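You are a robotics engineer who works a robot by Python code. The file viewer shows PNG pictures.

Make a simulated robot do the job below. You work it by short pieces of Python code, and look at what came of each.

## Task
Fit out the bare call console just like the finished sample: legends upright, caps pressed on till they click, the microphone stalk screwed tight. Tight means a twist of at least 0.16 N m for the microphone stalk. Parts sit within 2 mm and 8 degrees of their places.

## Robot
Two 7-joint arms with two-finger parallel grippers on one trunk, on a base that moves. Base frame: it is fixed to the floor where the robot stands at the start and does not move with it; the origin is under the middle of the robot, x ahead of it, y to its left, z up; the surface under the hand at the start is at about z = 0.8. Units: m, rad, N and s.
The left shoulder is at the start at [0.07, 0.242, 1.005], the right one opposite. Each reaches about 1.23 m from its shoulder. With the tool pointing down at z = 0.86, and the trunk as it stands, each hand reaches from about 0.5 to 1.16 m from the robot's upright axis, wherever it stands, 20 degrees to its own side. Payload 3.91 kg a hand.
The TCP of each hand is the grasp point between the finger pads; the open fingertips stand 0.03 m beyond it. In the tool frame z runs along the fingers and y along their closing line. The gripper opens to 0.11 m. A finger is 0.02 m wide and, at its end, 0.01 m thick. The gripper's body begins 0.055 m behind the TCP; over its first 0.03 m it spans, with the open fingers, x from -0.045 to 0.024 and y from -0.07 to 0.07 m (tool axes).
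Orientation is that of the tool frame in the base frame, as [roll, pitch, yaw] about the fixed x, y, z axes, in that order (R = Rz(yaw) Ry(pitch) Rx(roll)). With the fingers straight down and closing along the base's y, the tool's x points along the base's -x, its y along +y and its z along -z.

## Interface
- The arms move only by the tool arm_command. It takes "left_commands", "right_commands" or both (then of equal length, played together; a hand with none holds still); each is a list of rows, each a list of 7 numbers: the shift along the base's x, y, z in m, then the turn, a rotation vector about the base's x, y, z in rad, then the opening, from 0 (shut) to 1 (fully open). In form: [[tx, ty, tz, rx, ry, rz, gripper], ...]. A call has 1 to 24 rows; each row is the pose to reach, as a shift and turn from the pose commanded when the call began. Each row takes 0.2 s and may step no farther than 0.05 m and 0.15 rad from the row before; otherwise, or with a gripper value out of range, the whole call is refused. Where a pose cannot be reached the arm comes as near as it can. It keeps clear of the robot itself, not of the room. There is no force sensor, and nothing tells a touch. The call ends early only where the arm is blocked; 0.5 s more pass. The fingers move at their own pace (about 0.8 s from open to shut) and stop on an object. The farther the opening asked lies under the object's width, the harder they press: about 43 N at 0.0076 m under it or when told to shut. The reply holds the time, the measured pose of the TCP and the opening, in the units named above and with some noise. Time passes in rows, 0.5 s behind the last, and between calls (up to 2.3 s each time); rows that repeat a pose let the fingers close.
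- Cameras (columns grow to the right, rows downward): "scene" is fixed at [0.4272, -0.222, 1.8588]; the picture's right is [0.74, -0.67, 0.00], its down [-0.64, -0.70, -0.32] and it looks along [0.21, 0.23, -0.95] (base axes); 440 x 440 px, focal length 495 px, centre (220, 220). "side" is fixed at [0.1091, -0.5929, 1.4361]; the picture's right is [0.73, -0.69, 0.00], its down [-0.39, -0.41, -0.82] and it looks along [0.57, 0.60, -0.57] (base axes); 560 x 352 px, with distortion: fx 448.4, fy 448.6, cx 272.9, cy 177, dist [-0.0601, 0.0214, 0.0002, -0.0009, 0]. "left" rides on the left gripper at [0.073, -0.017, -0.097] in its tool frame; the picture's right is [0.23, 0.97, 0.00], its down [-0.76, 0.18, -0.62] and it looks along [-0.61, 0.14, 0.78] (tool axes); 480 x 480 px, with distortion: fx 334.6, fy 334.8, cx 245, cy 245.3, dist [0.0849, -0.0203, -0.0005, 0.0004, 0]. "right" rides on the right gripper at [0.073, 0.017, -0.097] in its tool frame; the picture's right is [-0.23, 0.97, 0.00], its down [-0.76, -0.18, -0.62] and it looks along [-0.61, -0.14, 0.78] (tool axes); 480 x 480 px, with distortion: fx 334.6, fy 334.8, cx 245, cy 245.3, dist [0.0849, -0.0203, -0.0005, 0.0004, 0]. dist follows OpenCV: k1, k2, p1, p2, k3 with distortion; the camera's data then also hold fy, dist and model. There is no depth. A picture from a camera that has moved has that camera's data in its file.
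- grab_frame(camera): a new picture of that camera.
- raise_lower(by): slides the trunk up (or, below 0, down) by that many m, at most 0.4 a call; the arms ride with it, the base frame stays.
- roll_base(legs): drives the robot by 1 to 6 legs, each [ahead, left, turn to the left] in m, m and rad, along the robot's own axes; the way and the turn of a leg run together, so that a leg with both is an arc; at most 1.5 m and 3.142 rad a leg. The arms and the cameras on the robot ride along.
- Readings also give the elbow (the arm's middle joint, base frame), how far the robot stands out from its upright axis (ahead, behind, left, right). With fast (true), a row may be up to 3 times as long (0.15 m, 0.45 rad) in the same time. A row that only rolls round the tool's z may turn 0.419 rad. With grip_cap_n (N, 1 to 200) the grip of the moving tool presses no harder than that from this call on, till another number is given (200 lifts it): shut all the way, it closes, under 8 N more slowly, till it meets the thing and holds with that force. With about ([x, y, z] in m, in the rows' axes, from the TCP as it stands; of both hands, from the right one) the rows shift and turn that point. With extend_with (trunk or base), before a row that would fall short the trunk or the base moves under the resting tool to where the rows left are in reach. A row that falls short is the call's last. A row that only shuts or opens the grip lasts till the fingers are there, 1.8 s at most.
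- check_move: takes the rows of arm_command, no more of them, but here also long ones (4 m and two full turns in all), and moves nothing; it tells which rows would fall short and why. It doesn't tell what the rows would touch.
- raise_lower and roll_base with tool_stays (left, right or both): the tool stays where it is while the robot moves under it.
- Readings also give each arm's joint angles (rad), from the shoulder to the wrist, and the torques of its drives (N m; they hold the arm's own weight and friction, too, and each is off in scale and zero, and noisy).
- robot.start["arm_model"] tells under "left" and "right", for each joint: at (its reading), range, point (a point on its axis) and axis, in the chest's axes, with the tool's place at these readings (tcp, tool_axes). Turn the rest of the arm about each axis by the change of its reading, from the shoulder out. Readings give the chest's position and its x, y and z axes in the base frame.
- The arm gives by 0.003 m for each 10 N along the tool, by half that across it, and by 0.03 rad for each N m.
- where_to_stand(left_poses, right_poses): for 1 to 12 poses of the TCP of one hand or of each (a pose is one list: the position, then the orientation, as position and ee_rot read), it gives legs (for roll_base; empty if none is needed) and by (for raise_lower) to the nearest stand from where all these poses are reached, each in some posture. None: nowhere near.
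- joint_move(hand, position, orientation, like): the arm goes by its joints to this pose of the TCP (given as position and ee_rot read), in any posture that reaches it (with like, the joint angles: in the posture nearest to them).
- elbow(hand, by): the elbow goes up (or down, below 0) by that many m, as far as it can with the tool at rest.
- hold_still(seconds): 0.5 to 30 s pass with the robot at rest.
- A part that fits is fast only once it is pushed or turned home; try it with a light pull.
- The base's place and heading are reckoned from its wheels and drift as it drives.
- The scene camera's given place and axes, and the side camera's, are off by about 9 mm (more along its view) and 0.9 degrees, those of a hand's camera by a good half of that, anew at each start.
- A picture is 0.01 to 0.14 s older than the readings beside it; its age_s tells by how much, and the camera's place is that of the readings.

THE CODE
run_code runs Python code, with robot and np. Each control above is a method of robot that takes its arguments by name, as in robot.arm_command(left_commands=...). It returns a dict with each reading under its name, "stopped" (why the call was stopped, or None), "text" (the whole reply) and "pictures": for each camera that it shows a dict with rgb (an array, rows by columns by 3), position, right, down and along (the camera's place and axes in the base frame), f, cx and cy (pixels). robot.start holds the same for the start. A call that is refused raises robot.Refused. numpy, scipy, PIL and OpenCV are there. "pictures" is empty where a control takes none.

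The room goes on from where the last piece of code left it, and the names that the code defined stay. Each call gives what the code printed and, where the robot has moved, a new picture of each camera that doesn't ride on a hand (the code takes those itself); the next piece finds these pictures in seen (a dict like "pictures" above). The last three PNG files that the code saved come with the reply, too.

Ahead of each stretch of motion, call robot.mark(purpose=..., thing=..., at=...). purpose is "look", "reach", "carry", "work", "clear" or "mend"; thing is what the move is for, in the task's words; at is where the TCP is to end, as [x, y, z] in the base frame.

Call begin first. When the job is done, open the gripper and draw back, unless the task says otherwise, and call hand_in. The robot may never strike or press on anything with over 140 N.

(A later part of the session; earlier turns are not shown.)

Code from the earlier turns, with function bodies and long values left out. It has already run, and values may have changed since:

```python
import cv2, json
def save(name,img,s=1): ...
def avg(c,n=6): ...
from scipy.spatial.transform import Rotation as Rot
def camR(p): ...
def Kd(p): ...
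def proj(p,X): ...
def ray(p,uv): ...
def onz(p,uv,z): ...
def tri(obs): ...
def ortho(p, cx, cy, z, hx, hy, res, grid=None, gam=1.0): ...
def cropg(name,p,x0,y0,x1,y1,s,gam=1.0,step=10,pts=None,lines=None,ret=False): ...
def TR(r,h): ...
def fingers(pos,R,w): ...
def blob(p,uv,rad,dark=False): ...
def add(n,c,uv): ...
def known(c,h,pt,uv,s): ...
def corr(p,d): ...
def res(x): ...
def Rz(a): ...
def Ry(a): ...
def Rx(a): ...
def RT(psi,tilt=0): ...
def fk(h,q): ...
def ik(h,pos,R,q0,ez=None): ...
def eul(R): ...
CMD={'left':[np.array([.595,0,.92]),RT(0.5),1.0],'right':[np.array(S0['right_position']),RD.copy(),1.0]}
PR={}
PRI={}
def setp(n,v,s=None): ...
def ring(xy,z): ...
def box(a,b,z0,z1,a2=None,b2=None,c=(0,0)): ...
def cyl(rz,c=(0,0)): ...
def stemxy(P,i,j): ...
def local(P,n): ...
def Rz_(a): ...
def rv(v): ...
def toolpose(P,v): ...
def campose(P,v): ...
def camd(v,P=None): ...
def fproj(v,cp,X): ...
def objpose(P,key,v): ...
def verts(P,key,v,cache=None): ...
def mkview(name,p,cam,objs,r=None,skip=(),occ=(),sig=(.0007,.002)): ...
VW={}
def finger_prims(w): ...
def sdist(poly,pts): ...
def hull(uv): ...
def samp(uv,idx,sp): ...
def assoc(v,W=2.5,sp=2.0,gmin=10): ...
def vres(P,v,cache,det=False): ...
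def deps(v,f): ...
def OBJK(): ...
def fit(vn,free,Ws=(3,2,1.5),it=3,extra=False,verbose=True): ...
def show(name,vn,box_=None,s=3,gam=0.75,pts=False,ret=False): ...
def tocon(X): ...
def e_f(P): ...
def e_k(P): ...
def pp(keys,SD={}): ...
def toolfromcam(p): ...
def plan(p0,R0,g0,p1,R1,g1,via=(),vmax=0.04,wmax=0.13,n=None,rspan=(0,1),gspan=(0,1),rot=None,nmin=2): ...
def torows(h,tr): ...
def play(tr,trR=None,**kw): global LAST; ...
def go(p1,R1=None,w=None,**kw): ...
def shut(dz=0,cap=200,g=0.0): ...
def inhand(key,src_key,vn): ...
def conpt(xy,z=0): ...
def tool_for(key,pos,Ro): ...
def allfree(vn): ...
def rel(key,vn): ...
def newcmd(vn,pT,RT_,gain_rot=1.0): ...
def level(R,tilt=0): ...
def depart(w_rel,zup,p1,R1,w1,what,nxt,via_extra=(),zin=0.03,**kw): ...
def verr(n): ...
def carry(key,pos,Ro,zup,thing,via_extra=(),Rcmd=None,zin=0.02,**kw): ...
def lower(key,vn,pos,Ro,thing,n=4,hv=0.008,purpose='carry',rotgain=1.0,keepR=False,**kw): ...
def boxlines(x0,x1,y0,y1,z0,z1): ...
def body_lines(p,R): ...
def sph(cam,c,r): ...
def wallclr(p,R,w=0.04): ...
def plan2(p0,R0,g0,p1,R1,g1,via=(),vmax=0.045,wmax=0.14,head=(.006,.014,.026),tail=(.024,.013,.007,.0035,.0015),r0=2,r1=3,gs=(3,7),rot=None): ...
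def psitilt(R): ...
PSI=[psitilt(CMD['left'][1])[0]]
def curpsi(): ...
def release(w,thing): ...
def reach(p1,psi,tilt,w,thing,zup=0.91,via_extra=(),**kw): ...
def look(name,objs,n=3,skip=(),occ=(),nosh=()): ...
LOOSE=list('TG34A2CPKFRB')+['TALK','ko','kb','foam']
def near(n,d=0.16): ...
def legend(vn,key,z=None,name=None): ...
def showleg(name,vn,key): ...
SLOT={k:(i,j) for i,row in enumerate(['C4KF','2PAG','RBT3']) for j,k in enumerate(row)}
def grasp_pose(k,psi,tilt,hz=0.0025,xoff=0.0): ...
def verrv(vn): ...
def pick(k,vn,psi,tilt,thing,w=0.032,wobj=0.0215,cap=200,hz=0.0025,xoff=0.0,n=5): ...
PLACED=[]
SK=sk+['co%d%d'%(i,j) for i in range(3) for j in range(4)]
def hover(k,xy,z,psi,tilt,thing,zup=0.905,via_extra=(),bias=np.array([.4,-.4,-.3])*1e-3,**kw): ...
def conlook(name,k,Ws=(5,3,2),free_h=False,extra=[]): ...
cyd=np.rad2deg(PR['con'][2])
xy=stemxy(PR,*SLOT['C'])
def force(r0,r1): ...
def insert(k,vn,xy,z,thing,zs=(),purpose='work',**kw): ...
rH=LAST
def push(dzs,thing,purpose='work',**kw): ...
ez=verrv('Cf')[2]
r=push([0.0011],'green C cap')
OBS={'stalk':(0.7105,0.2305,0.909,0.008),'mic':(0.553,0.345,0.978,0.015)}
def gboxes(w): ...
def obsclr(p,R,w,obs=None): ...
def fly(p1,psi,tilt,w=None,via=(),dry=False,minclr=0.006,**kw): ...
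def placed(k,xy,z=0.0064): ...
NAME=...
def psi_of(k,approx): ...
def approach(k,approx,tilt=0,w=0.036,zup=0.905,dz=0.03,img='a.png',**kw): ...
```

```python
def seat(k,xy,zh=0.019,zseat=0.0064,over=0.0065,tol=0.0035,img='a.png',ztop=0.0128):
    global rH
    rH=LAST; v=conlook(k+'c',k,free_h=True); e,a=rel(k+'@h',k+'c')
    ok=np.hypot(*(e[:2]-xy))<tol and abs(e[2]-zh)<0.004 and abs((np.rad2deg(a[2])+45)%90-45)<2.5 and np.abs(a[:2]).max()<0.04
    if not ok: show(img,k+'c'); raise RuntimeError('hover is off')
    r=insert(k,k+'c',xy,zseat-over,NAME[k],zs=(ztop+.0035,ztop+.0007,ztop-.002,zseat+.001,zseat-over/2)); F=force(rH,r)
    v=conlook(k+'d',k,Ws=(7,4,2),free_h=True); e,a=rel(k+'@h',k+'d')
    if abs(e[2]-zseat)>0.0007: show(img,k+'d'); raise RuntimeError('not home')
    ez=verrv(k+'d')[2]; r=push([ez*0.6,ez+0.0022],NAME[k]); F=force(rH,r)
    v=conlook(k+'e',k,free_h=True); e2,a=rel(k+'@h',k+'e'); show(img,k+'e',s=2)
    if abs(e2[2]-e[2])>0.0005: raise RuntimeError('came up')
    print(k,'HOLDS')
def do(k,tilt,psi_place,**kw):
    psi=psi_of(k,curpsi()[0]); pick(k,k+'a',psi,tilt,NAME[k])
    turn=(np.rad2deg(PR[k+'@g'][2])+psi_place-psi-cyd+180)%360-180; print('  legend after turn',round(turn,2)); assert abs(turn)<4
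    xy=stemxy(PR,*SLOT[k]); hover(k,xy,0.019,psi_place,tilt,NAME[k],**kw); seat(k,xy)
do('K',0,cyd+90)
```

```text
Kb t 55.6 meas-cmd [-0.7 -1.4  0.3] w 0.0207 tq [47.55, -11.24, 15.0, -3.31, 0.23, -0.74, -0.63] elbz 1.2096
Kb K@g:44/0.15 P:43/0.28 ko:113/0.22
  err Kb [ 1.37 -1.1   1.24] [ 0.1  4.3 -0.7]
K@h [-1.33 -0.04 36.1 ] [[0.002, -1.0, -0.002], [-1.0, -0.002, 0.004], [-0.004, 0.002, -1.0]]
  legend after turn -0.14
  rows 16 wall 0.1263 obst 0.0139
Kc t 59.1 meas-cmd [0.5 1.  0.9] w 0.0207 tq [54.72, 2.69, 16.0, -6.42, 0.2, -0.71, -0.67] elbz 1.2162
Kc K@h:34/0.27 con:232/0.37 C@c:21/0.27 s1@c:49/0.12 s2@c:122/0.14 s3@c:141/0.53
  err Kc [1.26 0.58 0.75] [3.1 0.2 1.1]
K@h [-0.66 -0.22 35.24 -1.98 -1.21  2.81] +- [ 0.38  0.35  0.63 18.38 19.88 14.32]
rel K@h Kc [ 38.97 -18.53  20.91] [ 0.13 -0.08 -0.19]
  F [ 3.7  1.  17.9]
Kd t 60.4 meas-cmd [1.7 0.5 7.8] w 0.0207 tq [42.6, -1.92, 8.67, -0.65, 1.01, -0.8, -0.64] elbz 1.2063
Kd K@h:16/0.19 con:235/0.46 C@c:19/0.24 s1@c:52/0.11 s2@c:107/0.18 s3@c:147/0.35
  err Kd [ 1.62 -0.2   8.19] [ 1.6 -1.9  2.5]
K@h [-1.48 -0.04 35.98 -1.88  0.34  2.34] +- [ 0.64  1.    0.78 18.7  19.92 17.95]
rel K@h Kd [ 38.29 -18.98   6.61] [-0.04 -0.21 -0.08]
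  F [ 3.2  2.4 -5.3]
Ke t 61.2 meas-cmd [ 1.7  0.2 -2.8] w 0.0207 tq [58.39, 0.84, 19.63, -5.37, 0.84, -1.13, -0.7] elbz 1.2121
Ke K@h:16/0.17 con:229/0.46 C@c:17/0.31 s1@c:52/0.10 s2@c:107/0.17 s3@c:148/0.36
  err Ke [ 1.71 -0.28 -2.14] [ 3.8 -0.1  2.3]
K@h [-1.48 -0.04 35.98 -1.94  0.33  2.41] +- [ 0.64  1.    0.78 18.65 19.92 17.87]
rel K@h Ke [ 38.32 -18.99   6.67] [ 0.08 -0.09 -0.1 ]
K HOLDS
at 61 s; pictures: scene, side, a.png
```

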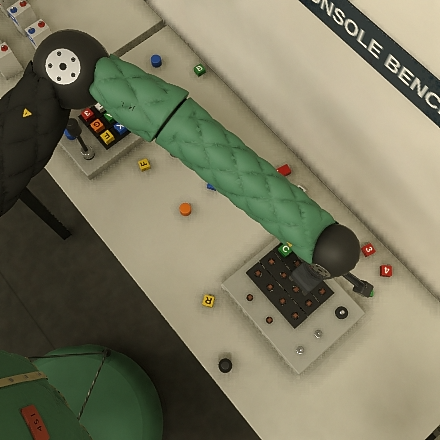

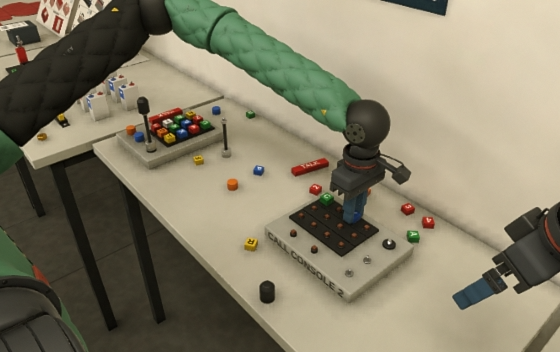

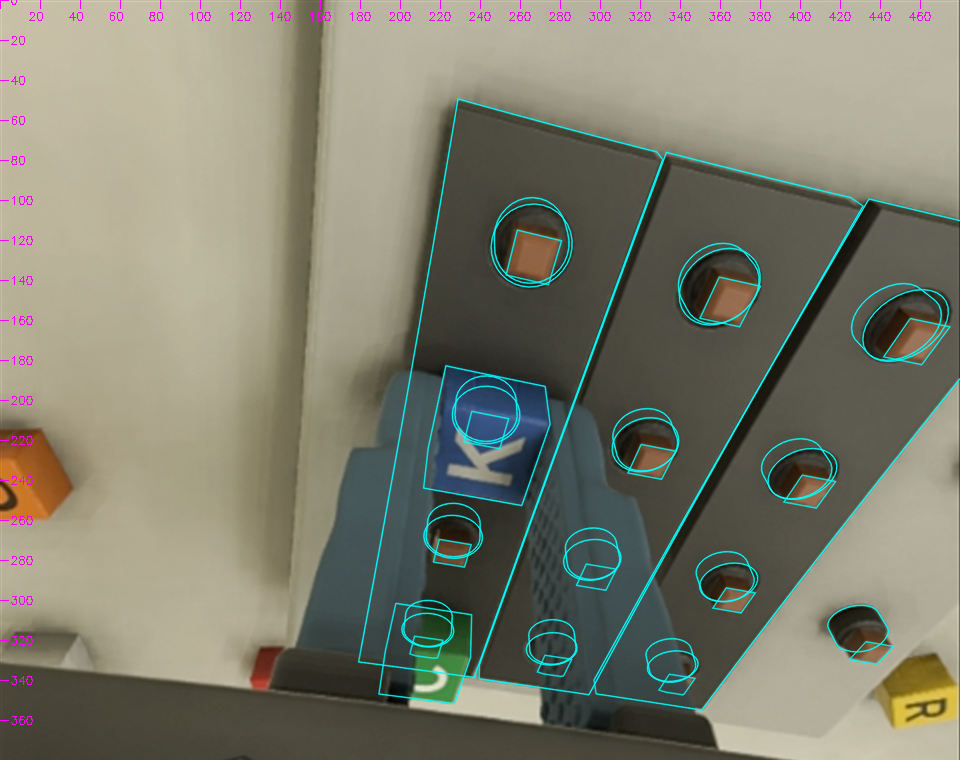

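```python
def seat(k,xy,zh=0.019,zseat=0.0064,over=0.0068,tol=0.0035,img='a.png',ztop=0.0128,sym=False):
    global rH
    rH=LAST; v=conlook(k+'c',k); e,a=rel(k+'@h',k+'c'); rs=vres(PR,v,{},True).get(k+'@h',np.array([9]))
    ok=np.hypot(*(e[:2]-xy))<tol and abs(e[2]-zh)<0.004 and (sym or abs(np.rad2deg(a[2]))<2.5) and np.abs(a[:2]).max()<0.04 and np.median(np.abs(rs))<0.7
    if not ok: show(img,k+'c'); raise RuntimeError('hover is off')
    r=insert(k,k+'c',xy,zseat-over,NAME[k],zs=(ztop+.0035,ztop+.0007,ztop-.002,zseat+.001,zseat-over/2)); F=force(rH,r)
    v=conlook(k+'d',k,Ws=(7,4,2),free_h=True); e,a=rel(k+'@h',k+'d')
    if abs(e[2]-zseat)>0.0007: show(img,k+'d'); raise RuntimeError('not home')
    ez=verrv(k+'d')[2]; r=push([ez*0.6,ez+0.0022],NAME[k]); F=force(rH,r)
    v=conlook(k+'e',k,free_h=True); e2,a=rel(k+'@h',k+'e'); show(img,k+'e',s=2)
    if abs(e2[2]-e[2])>0.0005: raise RuntimeError('came up')
    print(k,'HOLDS')
def leave(k,w=0.028):
    release(w,NAME[k]); placed(k,stemxy(PR,*SLOT[k]))
leave('K'); approach('2',100)
```

```text
grasp clr 0.0799 0.2262
  rows 11 wall 0.0799 obst 0.2266
2a t 64.5 meas-cmd [-0.6  0.3 -0.4] w 0.036 tq [55.8, -1.42, 15.92, -5.54, 0.15, -0.79, -0.64] elbz 1.2117
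2a 2:87/0.17 T:78/0.16 P:17/0.44 TALK:115/0.14
  err 2a [-0.23 -0.27  0.09] [-5.6 -0.   0.1]
  moved [-0.2 -0.2  2.2]
at 65 s; pictures: scene, side, a.png
```

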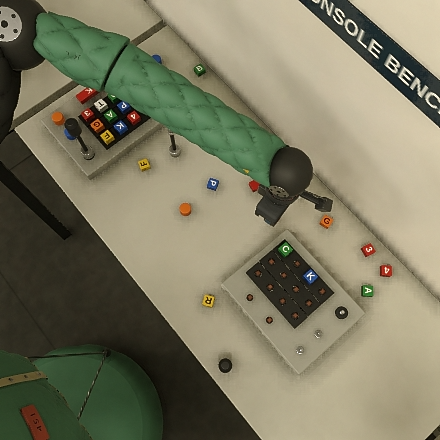

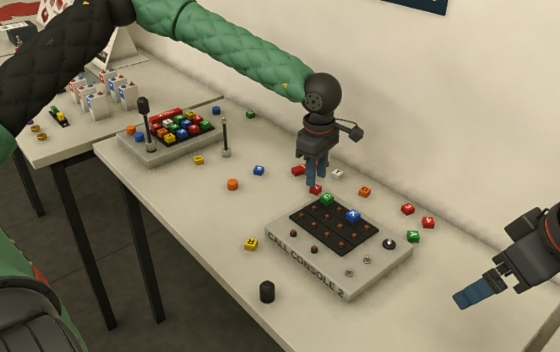

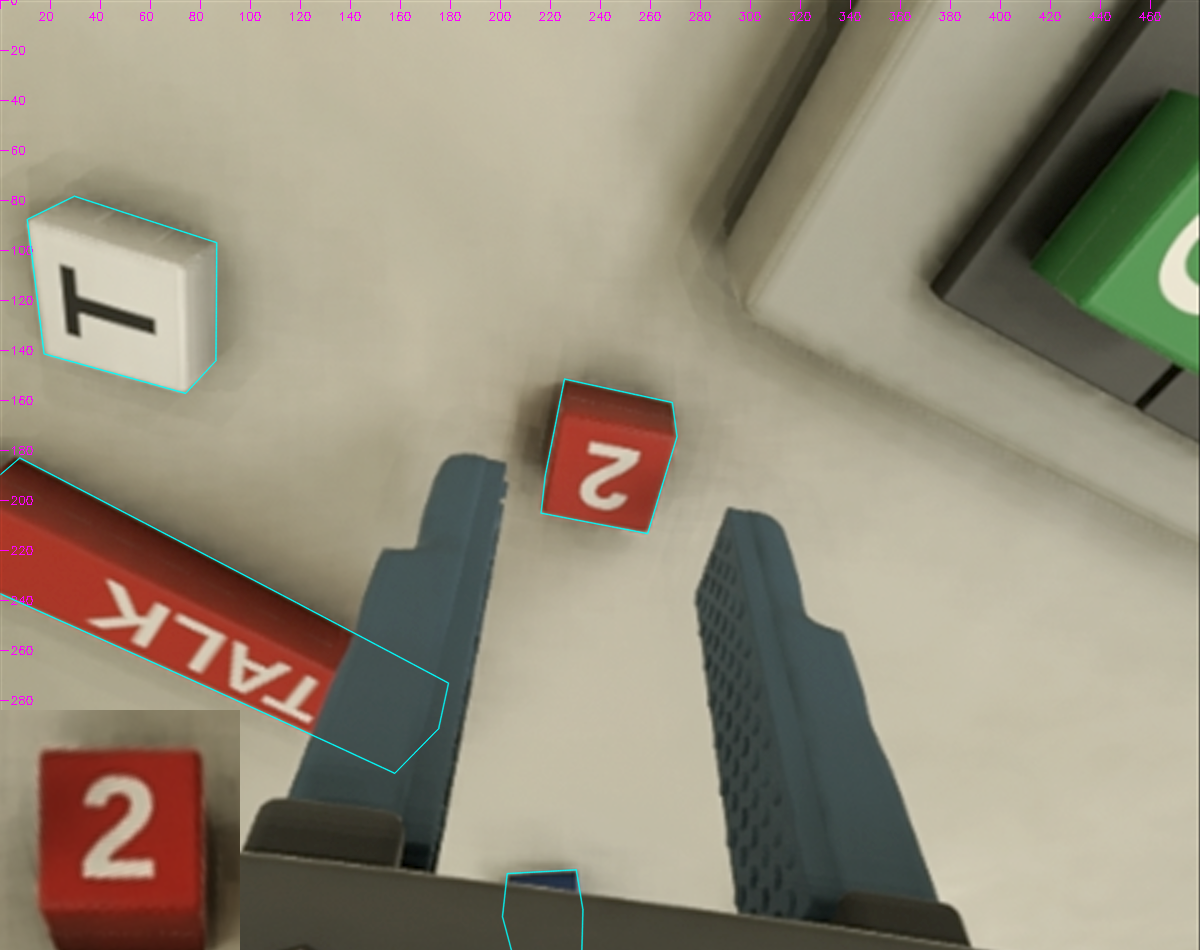

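```python
do('2',0,cyd)
```

```text
2b t 66.6 meas-cmd [ 0.4 -0.4 -0.1] w 0.021 tq [56.58, -2.08, 16.58, -4.83, 0.25, -0.53, -0.83] elbz 1.1932
2b 2@g:42/0.25 T:47/0.11 TALK:128/0.25
  err 2b [ 0.51 -1.97  0.84] [ 4.5  1.4 -1.4]
2@h [-1.97  0.3  35.82] [[-1.0, -0.001, -0.005], [-0.001, 1.0, 0.001], [0.005, 0.001, -1.0]]
  legend after turn -0.16
  rows 20 wall 0.0799 obst 0.2235
2c t 70.9 meas-cmd [ 0.8 -0.8 -0.2] w 0.021 tq [54.65, -1.27, 17.23, -3.78, 0.22, -0.68, -0.77] elbz 1.1712
2c 2@h:41/1.10 con:184/0.49 C@c:26/0.26 K@c:61/0.38 s1@c:9/0.54 s2@c:167/0.27 s3@c:146/1.11
  err 2c [-0.4  -0.06 -0.4 ] [-0.5 -0.2 -3.6]
rel 2@h 2c [-0.81 57.27 18.9 ] [-0.06  0.25 -0.29]
Traceback (most recent call last):
  File "code42", line 1, in <module>
    do('2',0,cyd)
    ~~^^^^^^^^^^^
  File "code40", line 17, in do
    xy=stemxy(PR,*SLOT[k]); hover(k,xy,0.019,psi_place,tilt,NAME[k],**kw); seat(k,xy)
                                                                           ~~~~^^^^^^
  File "code41", line 6, in seat
    if not ok: show(img,k+'c'); raise RuntimeError('hover is off')
                                ^^^^^^^^^^^^^^^^^^^^^^^^^^^^^^^^^^
RuntimeError: hover is off
at 71 s; pictures: scene, side, a.png
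```

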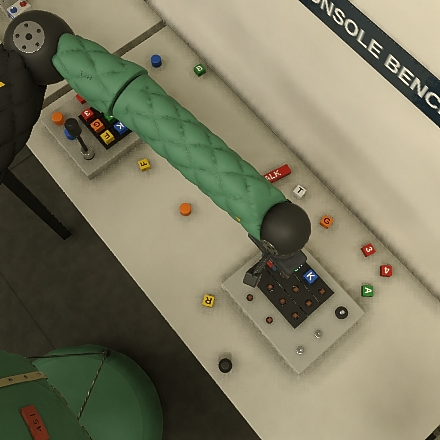

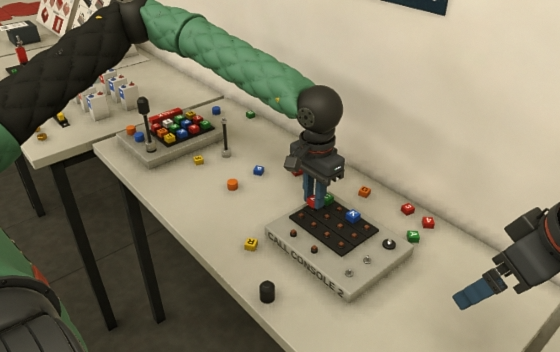

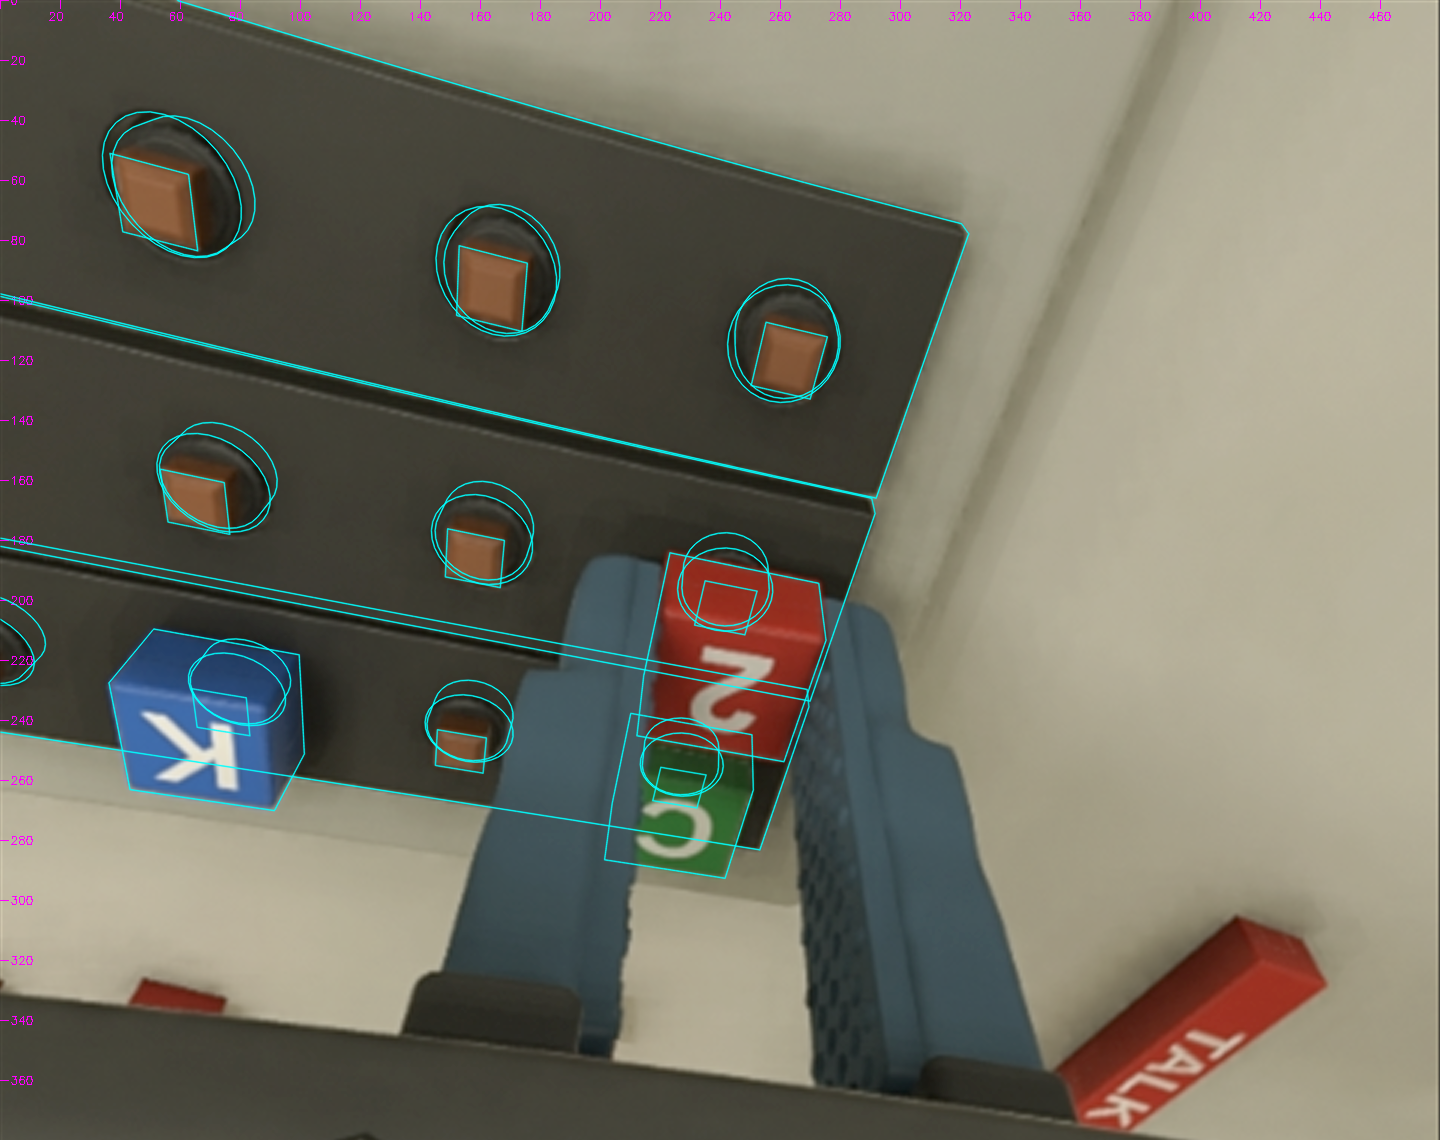

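```python
im1=show('','2b',(190,160,310,270),6,ret=True,pts=True); im2=show('','2c',(190,160,310,270),6,ret=True,pts=True)
vn=['Cc','Ch','Kc','Ke','2c','s3h','s3e']
SD=fit(vn,['v:'+n for n in vn]+['s1@c','s2@c','s3@c','C@c','K@c','2@h'],Ws=(3,2)); pp(['s1@c','s2@c','s3@c','C@c','K@c','2@h'],SD); rel('2@h','2c')
im3=show('','2c',(190,160,310,270),6,ret=True); im4=cropg('',VW['2c'],190,160,310,270,6,0.75,ret=True)
save('a.png',np.vstack([np.hstack([im1,im2]),np.hstack([im3,im4])]))
```

```text
Cc C@h:48/0.14 con:178/0.23 s2@c:86/0.06 s3@c:127/0.27
Ch C@h:21/0.07 con:196/0.25 s2@c:77/0.13 s3@c:126/0.08
Kc K@h:32/1.36 con:235/0.17 C@c:21/0.09 s1@c:47/0.12 s2@c:121/0.06 s3@c:139/0.15
Ke K@h:16/0.17 con:232/0.19 C@c:18/0.16 s1@c:52/0.09 s2@c:107/0.05 s3@c:147/0.08
2c 2@h:42/0.29 con:179/0.24 C@c:26/0.23 K@c:57/0.14 s1@c:9/0.25 s2@c:165/0.09 s3@c:148/0.14
s3h con:393/0.27 R:58/0.30 s1@c:114/0.27 s2@c:174/0.12 s3@c:176/0.13
s3e s3@h:188/0.16 con:261/0.31 R:58/0.26 s1@c:76/0.36 s2@c:159/0.29
s1@c [3.796e+01 4.300e-01 2.000e-02 2.700e-01 4.300e-01 8.000e-01] +- [0.04 0.05 0.16 1.63 1.96 0.82]
s2@c [-38.29  -0.4    0.29  -1.1    0.55  -0.28] +- [0.03 0.02 0.05 0.75 1.73 0.5 ]
s3@c [ 0.46  0.41  0.41 -1.22  2.68  1.04] +- [0.03 0.03 0.07 0.89 3.82 0.48]
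C@c [ 38.02  57.26   6.32  -1.68  -0.82 -18.48] +- [0.09 0.12 0.12 4.85 4.75 8.27]
K@c [ 38.12 -19.09   6.36   1.11   1.5    8.77] +- [0.34 0.18 0.34 4.71 4.86 7.39]
2@h [-0.65  0.29 33.84 -1.09 -3.45 -2.78] +- [ 0.3   1.    0.46 17.7  19.87 12.41]
rel 2@h 2c [-2.39 57.36 21.12] [-0.01  0.03  0.06]
at 71 s; pictures: a.png
```

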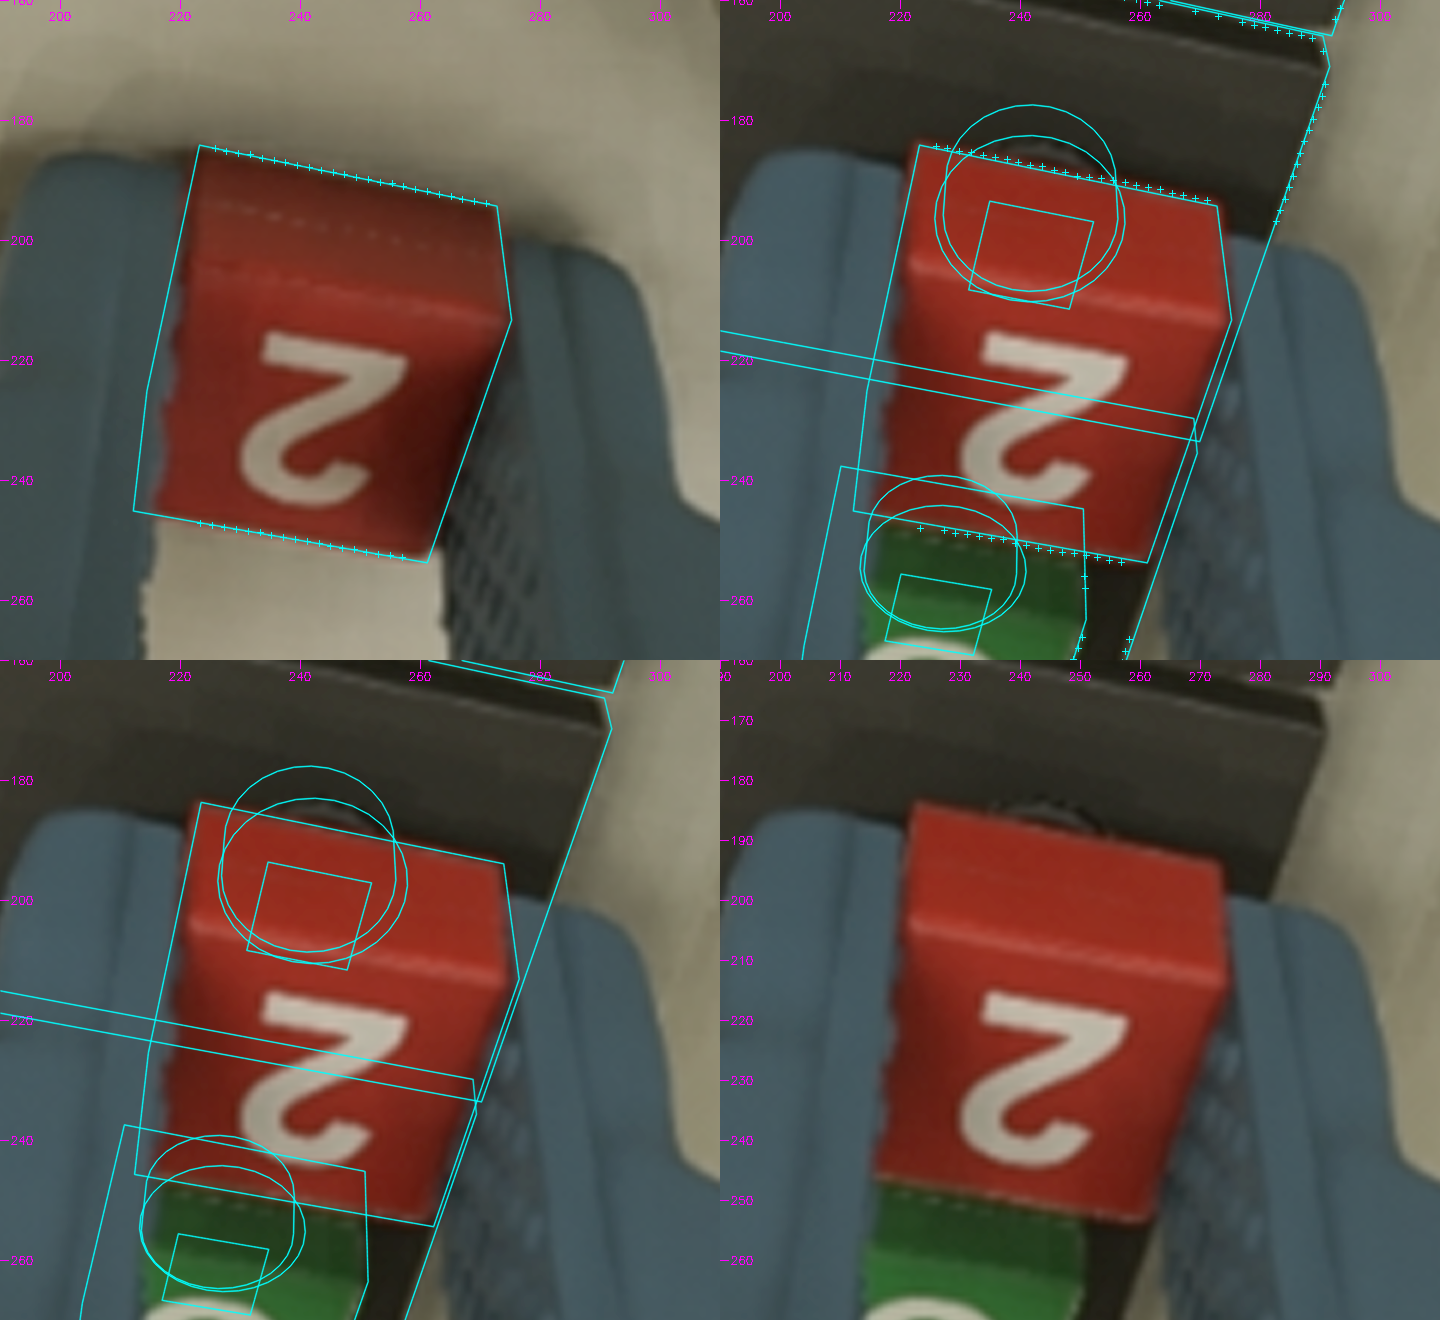

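```python
PR['2@h'][:]=PRI['2@h'][0]; PR['2@h'][1]=0
def slip(k,vn,ref=None):
    a=VW[ref or k+'b']; b=VW[vn]; p,R=objpose(PR,k+'@h',a); h=PR['cap'][2] if len(k)==1 else PR['bar'][2]
    c=fproj(a,campose(PR,a),(p+R[:,2]*h)[None])[0].round().astype(int); s=17
    f=lambda v,m: cv2.resize(cv2.GaussianBlur(v['f32'].mean(2),(0,0),.7)[c[1]-m:c[1]+m,c[0]-m:c[0]+m]-cv2.GaussianBlur(v['f32'].mean(2),(0,0),4)[c[1]-m:c[1]+m,c[0]-m:c[0]+m],None,fx=5,fy=5,interpolation=cv2.INTER_CUBIC)
    m=cv2.matchTemplate(f(b,s+8),f(a,s),cv2.TM_CCOEFF_NORMED); _,q,_,l=cv2.minMaxLoc(m); d=np.array(l)/5-8; print('  slip px',d.round(1),round(q,2)); return np.linalg.norm(d)
def conlook(name,k,Ws=(5,3,2),extra=[]):
    skp=SK+['st%d%d'%SLOT[q] for q in PLACED if q in SLOT]+(['st30','st31','co30','co31'] if 'TALK' in PLACED else [])
    v=look(name,['con']+[q+'@c' for q in PLACED]+['s1@c','s2@c','s3@c']+extra,skip=skp,nosh={'s1@c','s2@c','s3@c'},occ=[k+'@h'] if k else [])
    SD=fit([name],['v:'+name],Ws=Ws); verr(name); return v
def seat(k,xy,zh=0.019,zseat=0.0064,over=0.0068,tol=0.0035,img='a.png',ztop=0.0128,sym=False):
    global rH
    rH=LAST; v=conlook(k+'c',k); e,a=rel(k+'@h',k+'c')
    ok=np.hypot(*(e[:2]-xy))<tol and abs(e[2]-zh)<0.004 and (sym or abs(np.rad2deg(a[2]))<2.5) and np.abs(a[:2]).max()<0.04 and slip(k,k+'c')<0.8
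    if not ok: show(img,k+'c'); raise RuntimeError('hover is off')
    r=insert(k,k+'c',xy,zseat-over,NAME[k],zs=(ztop+.0035,ztop+.0007,ztop-.002,zseat+.001,zseat-over/2)); F=force(rH,r)
    v=conlook(k+'d',k,Ws=(7,4,2)); e,a=rel(k+'@h',k+'d')
    if abs(e[2]-zseat)>0.001 or slip(k,k+'d')>1.2: show(img,k+'d'); raise RuntimeError('not home')
    ez=verrv(k+'d')[2]; r=push([ez*0.6,ez+0.0022],NAME[k]); F=force(rH,r)
    v=conlook(k+'e',k); e2,a=rel(k+'@h',k+'e'); show(img,k+'e',s=2)
    if abs(e2[2]-e[2])>0.0005: raise RuntimeError('came up')
    print(k,'HOLDS')
_pick=pick
def pick(k,*a,**kw):
    v=_pick(k,*a,**kw); PR[k+'@h'][1]=0; PRI[k+'@h'][0][1]=0; return v
seat('2',stemxy(PR,*SLOT['2']))
```

```text
2c t 70.9 meas-cmd [ 0.8 -0.8 -0.2] w 0.021 tq [54.65, -1.27, 17.23, -3.78, 0.22, -0.68, -0.77] elbz 1.1712
2c con:178/0.25 C@c:27/0.23 K@c:58/0.13 s1@c:9/0.24 s2@c:165/0.08 s3@c:149/0.13
  err 2c [-0.68  0.06 -0.16] [-0.7 -0.8 -0.3]
rel 2@h 2c [-1.08 57.06 19.14] [-0.07  0.22 -0.1 ]
  slip px [0. 0.] 0.98
  F [ 2.9 -0.5 12.1]
2d t 72.4 meas-cmd [0.2 0.1 5.2] w 0.021 tq [46.26, -3.14, 11.52, -0.77, 0.86, -0.43, -0.79] elbz 1.1638
2d con:201/0.19 C@c:35/0.20 K@c:62/0.21 s1@c:7/0.28 s2@c:178/0.09 s3@c:105/0.18
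  err 2d [0.07 0.08 5.51] [-1.4 -4.6 -0.8]
rel 2@h 2d [ 0.89 57.05  5.28] [-0.1  -0.   -0.13]
Traceback (most recent call last):
  File "code44", line 27, in <module>
    seat('2',stemxy(PR,*SLOT['2']))
    ~~~~^^^^^^^^^^^^^^^^^^^^^^^^^^^
  File "code44", line 19, in seat
    if abs(e[2]-zseat)>0.001 or slip(k,k+'d')>1.2: show(img,k+'d'); raise RuntimeError('not home')
                                                                    ^^^^^^^^^^^^^^^^^^^^^^^^^^^^^^
RuntimeError: not home
at 72 s; pictures: scene, side, a.png
```

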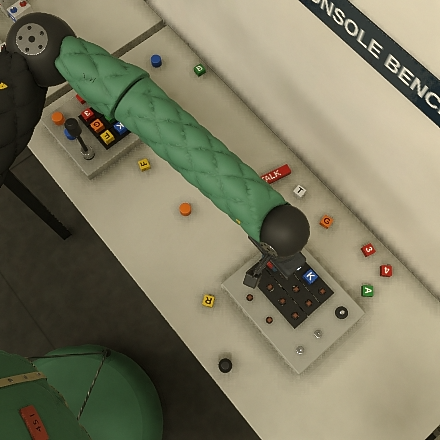

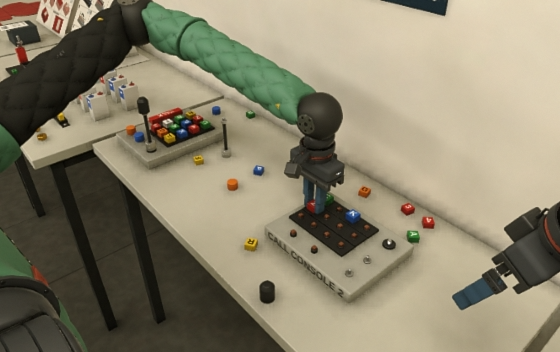

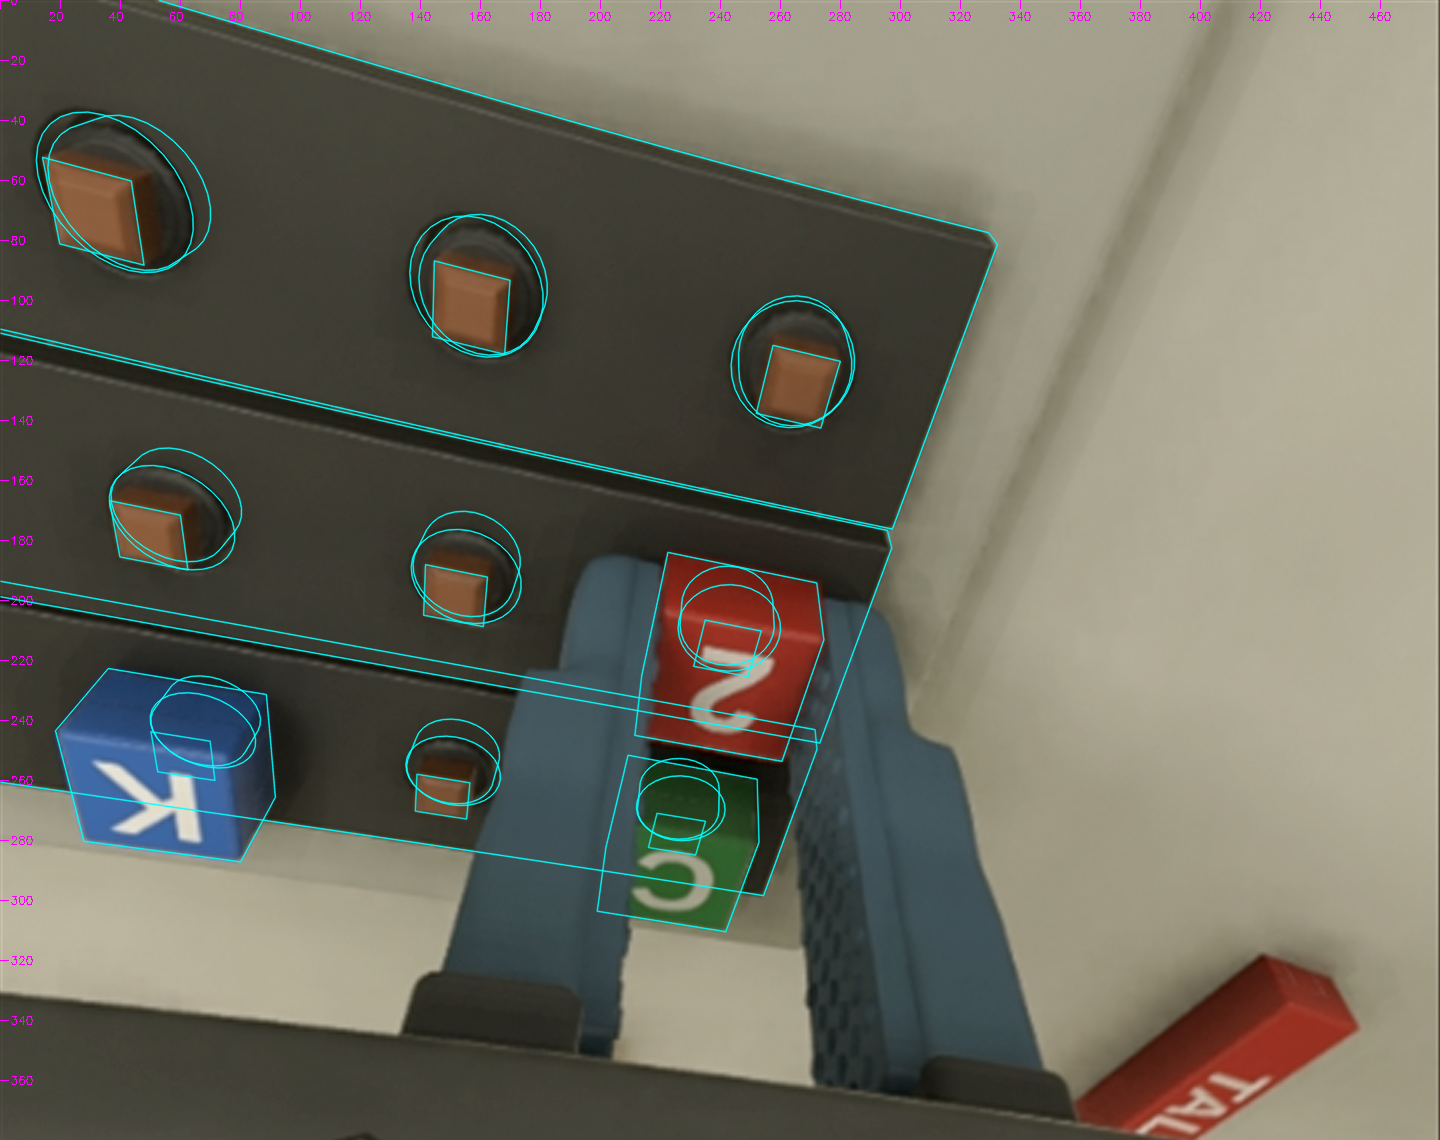

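```python
def pulltest(k,vn,img='a.png',extra=0.0):
    ez=verrv(vn)[2]; e,_=rel(k+'@h',vn)
    r=push(([-extra] if extra else [])+[ez*0.6,ez+0.0022],NAME[k]); F=force(rH,r)
    v=conlook(k+'e',k); e2,a=rel(k+'@h',k+'e'); show(img,k+'e',s=2); s=slip(k,k+'e')
    if abs(e2[2]-e[2])>0.0005: raise RuntimeError('came up')
    print(k,'HOLDS')
pulltest('2','2d',extra=0.0015)
def pick(k,vn,psi,tilt,thing,w=0.032,wobj=0.0215,cap=200,hz=0.0025,xoff=0.0,n=5):
    pT,R=grasp_pose(k,psi,tilt,hz,xoff); p1=pT-verrv(vn)*[0.5,0.5,0.3]
    robot.mark(purpose='reach',thing=thing,at=p1.tolist())
    p0,R0,g0=CMD['left']; tr=plan(p0,R0,g0,p1,R,w/0.11,n=n,via=[p1+(p0-p1)*[0.1,0.1,0.6]],rspan=(0,0.6))
    r=play(tr+[(p1,R,0.0)],grip_cap_n=cap); PSI[0]=psi
    assert wobj-0.004<r['left_grip_width']<wobj+0.001,r['left_grip_width']
    setp(k+'@g',PR[k],[.004,.004,.1][:len(PR[k])]); nb=near(k)
    for q in nb+[k]: setp(q,PR[q],[.0005,.0005,.02][:len(PR[q])])
    v=look(k+'b',[k+'@g']+nb); v['s']=1.3; VW[vn]['s']=1.3
    fit([vn,k+'b'],['v:'+vn,'v:'+k+'b',k+'@g',k]+nb,Ws=(5,3,2)); verr(k+'b'); inhand(k+'@h',k+'@g',k+'b')
    PR[k+'@h'][1]=0; PRI[k+'@h'][0][1]=0; LOOSE.remove(k); return v
def seat(k,xy,zh=0.019,zseat=0.0064,over=0.0075,tol=0.0035,img='a.png',ztop=0.0128,sym=False):
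    global rH
    rH=LAST; v=conlook(k+'c',k); e,a=rel(k+'@h',k+'c')
    ok=np.hypot(*(e[:2]-xy))<tol and abs(e[2]-zh)<0.004 and (sym or abs(np.rad2deg(a[2]))<2.5) and np.abs(a[:2]).max()<0.04 and slip(k,k+'c')<0.8
    if not ok: show(img,k+'c'); raise RuntimeError('hover is off')
    r=insert(k,k+'c',xy,zseat-over,NAME[k],zs=(ztop+.0035,ztop+.0007,ztop-.002,zseat+.001,zseat-over/2)); F=force(rH,r)
    v=conlook(k+'d',k,Ws=(7,4,2)); e,a=rel(k+'@h',k+'d')
    if not(-0.0017<e[2]-zseat<0.0012) or slip(k,k+'d')>1.2: show(img,k+'d'); raise RuntimeError('not home')
    pulltest(k,k+'d',img)
```

```text
rel 2@h 2d [ 0.89 57.05  5.28] [-0.1  -0.   -0.13]
  F [ 3.  -1.2  1.6]
2e t 73.5 meas-cmd [-1.1 -0.3 -0.6] w 0.021 tq [52.59, -0.43, 16.38, -2.15, 1.0, -0.51, -0.7] elbz 1.1655
2e con:197/0.17 C@c:35/0.24 K@c:68/0.30 s1@c:7/0.28 s2@c:179/0.10 s3@c:106/0.16
  err 2e [-0.23 -0.04 -1.6 ] [-0.8 -3.2 -2.2]
rel 2@h 2e [ 0.54 56.93  5.88] [-0.07  0.08 -0.21]
  slip px [0. 0.] 0.98
Traceback (most recent call last):
  File "code45", line 8, in <module>
    pulltest('2','2d',extra=0.0015)
    ~~~~~~~~^^^^^^^^^^^^^^^^^^^^^^^
  File "code45", line 6, in pulltest
    if abs(e2[2]-e[2])>0.0005: raise RuntimeError('came up')
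                               ^^^^^^^^^^^^^^^^^^^^^^^^^^^^^
RuntimeError: came up
at 73 s; pictures: scene, side, a.png
```

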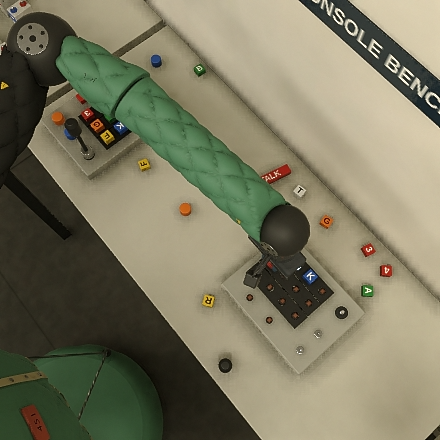

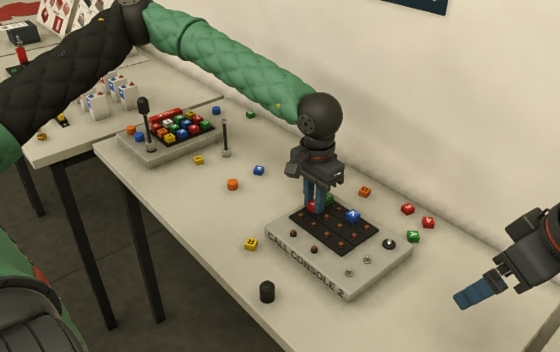

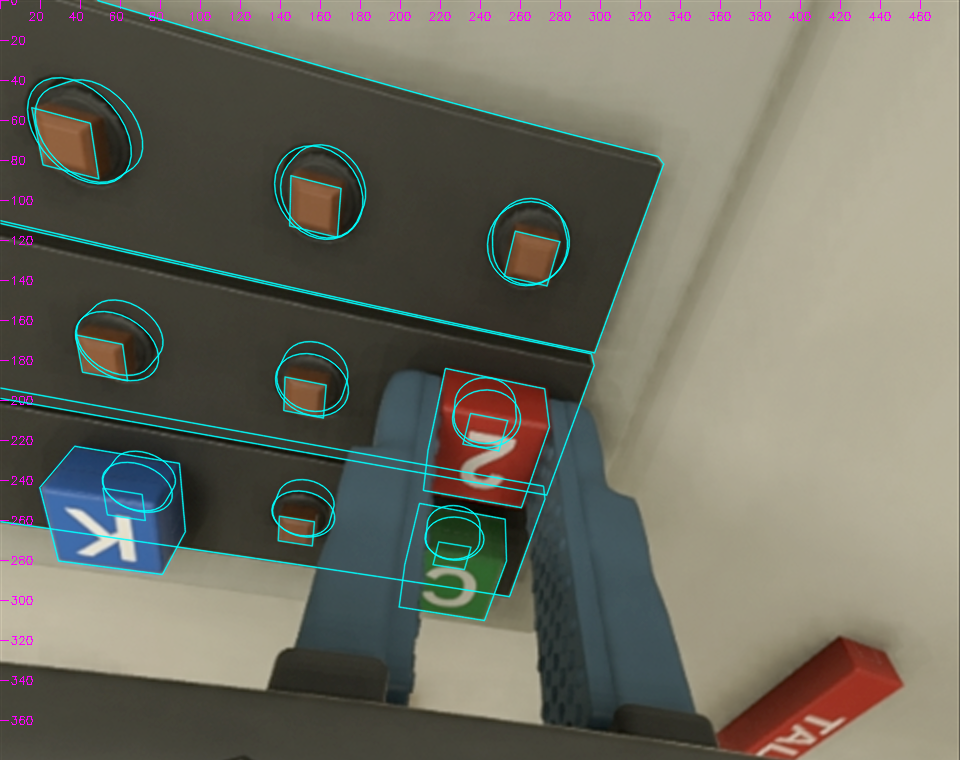

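```python
r=push([-.003,-.007,-.0105],NAME['2']); force(rH,r)
v=conlook('2f','2',Ws=(7,4,2)); rel('2@h','2f'); slip('2','2f')
for a,b in[('2d','2e'),('2d','2f'),('Cf','Ch'),('Cd','Cf'),('Kd','Ke')]:
    A=VW[a]['f32'].mean(2); B=VW[b]['f32'].mean(2); m=np.zeros(A.shape,np.uint8); m[5:175,5:475]=1
    if a[0]=='2': m[:,340:]=0
    else: m[:,:230]=0
    w=np.eye(2,3,dtype=np.float32); cc,w=cv2.findTransformECC(A,B,w,cv2.MOTION_AFFINE,(3,200,1e-7),m,3); print(a,b,round(cc,4),'dz mm',round(-(np.sqrt(np.linalg.det(w[:,:2]))-1)*130,2))
```

```text
F [ 2.   0.4 17.9]
2f t 74.3 meas-cmd [0.5 0.6 8. ] w 0.021 tq [43.36, -3.11, 8.62, -0.02, 0.69, -0.81, -0.68] elbz 1.1621
2f con:205/0.19 C@c:37/0.23 K@c:72/0.26 s1@c:7/0.28 s2@c:178/0.10 s3@c:115/0.18
  err 2f [0.04 0.1  8.29] [-1.8 -5.3 -2.7]
rel 2@h 2f [ 0.88 57.04  5.27] [-0.12 -0.04 -0.24]
  slip px [0. 0.] 0.98
2d 2e 0.9996 dz mm 0.9
2d 2f 0.9997 dz mm 0.12
Cf Ch 0.9992 dz mm 0.06
Cd Cf 0.9985 dz mm -1.29
Kd Ke 0.9999 dz mm 0.02
at 74 s; pictures: scene, side
```

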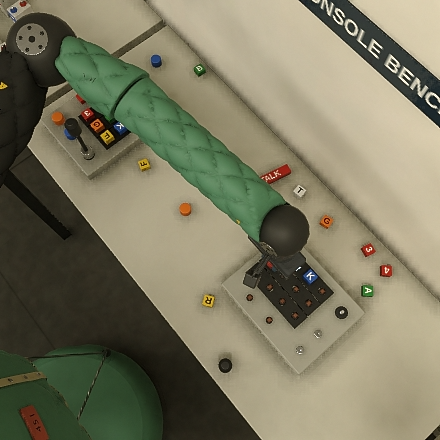

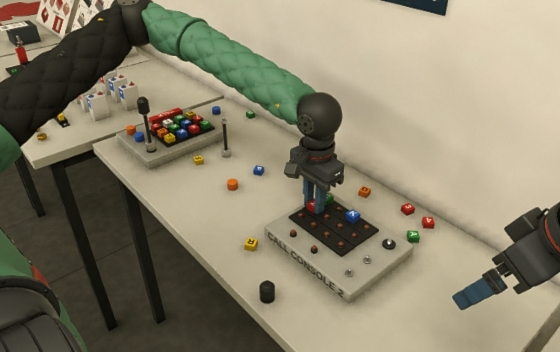

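```python
ez=verrv('2f')[2]; r=push([ez*0.6,ez+0.0028],NAME['2']); force(rH,r)
v=conlook('2g','2'); rel('2@h','2g'); slip('2','2g'); cropg('a.png',v,150,140,330,320,6,0.7)
```

```text
F [0.9 0.  0.5]
2g t 75.2 meas-cmd [0.1 0.3 2.4] w 0.021 tq [53.24, -1.8, 17.53, -3.65, 0.44, -0.55, -0.78] elbz 1.1615
2g con:184/0.21 C@c:41/0.34 K@c:61/0.22 s1@c:9/0.14 s2@c:173/0.11 s3@c:131/0.18
  err 2g [-0.65  0.77  2.34] [-0.  -1.9 -2.4]
rel 2@h 2g [3.000e-02 5.773e+01 1.040e+01] [-0.03  0.16 -0.22]
  slip px [0. 0.] 0.98
at 75 s; pictures: scene, side, a.png
```

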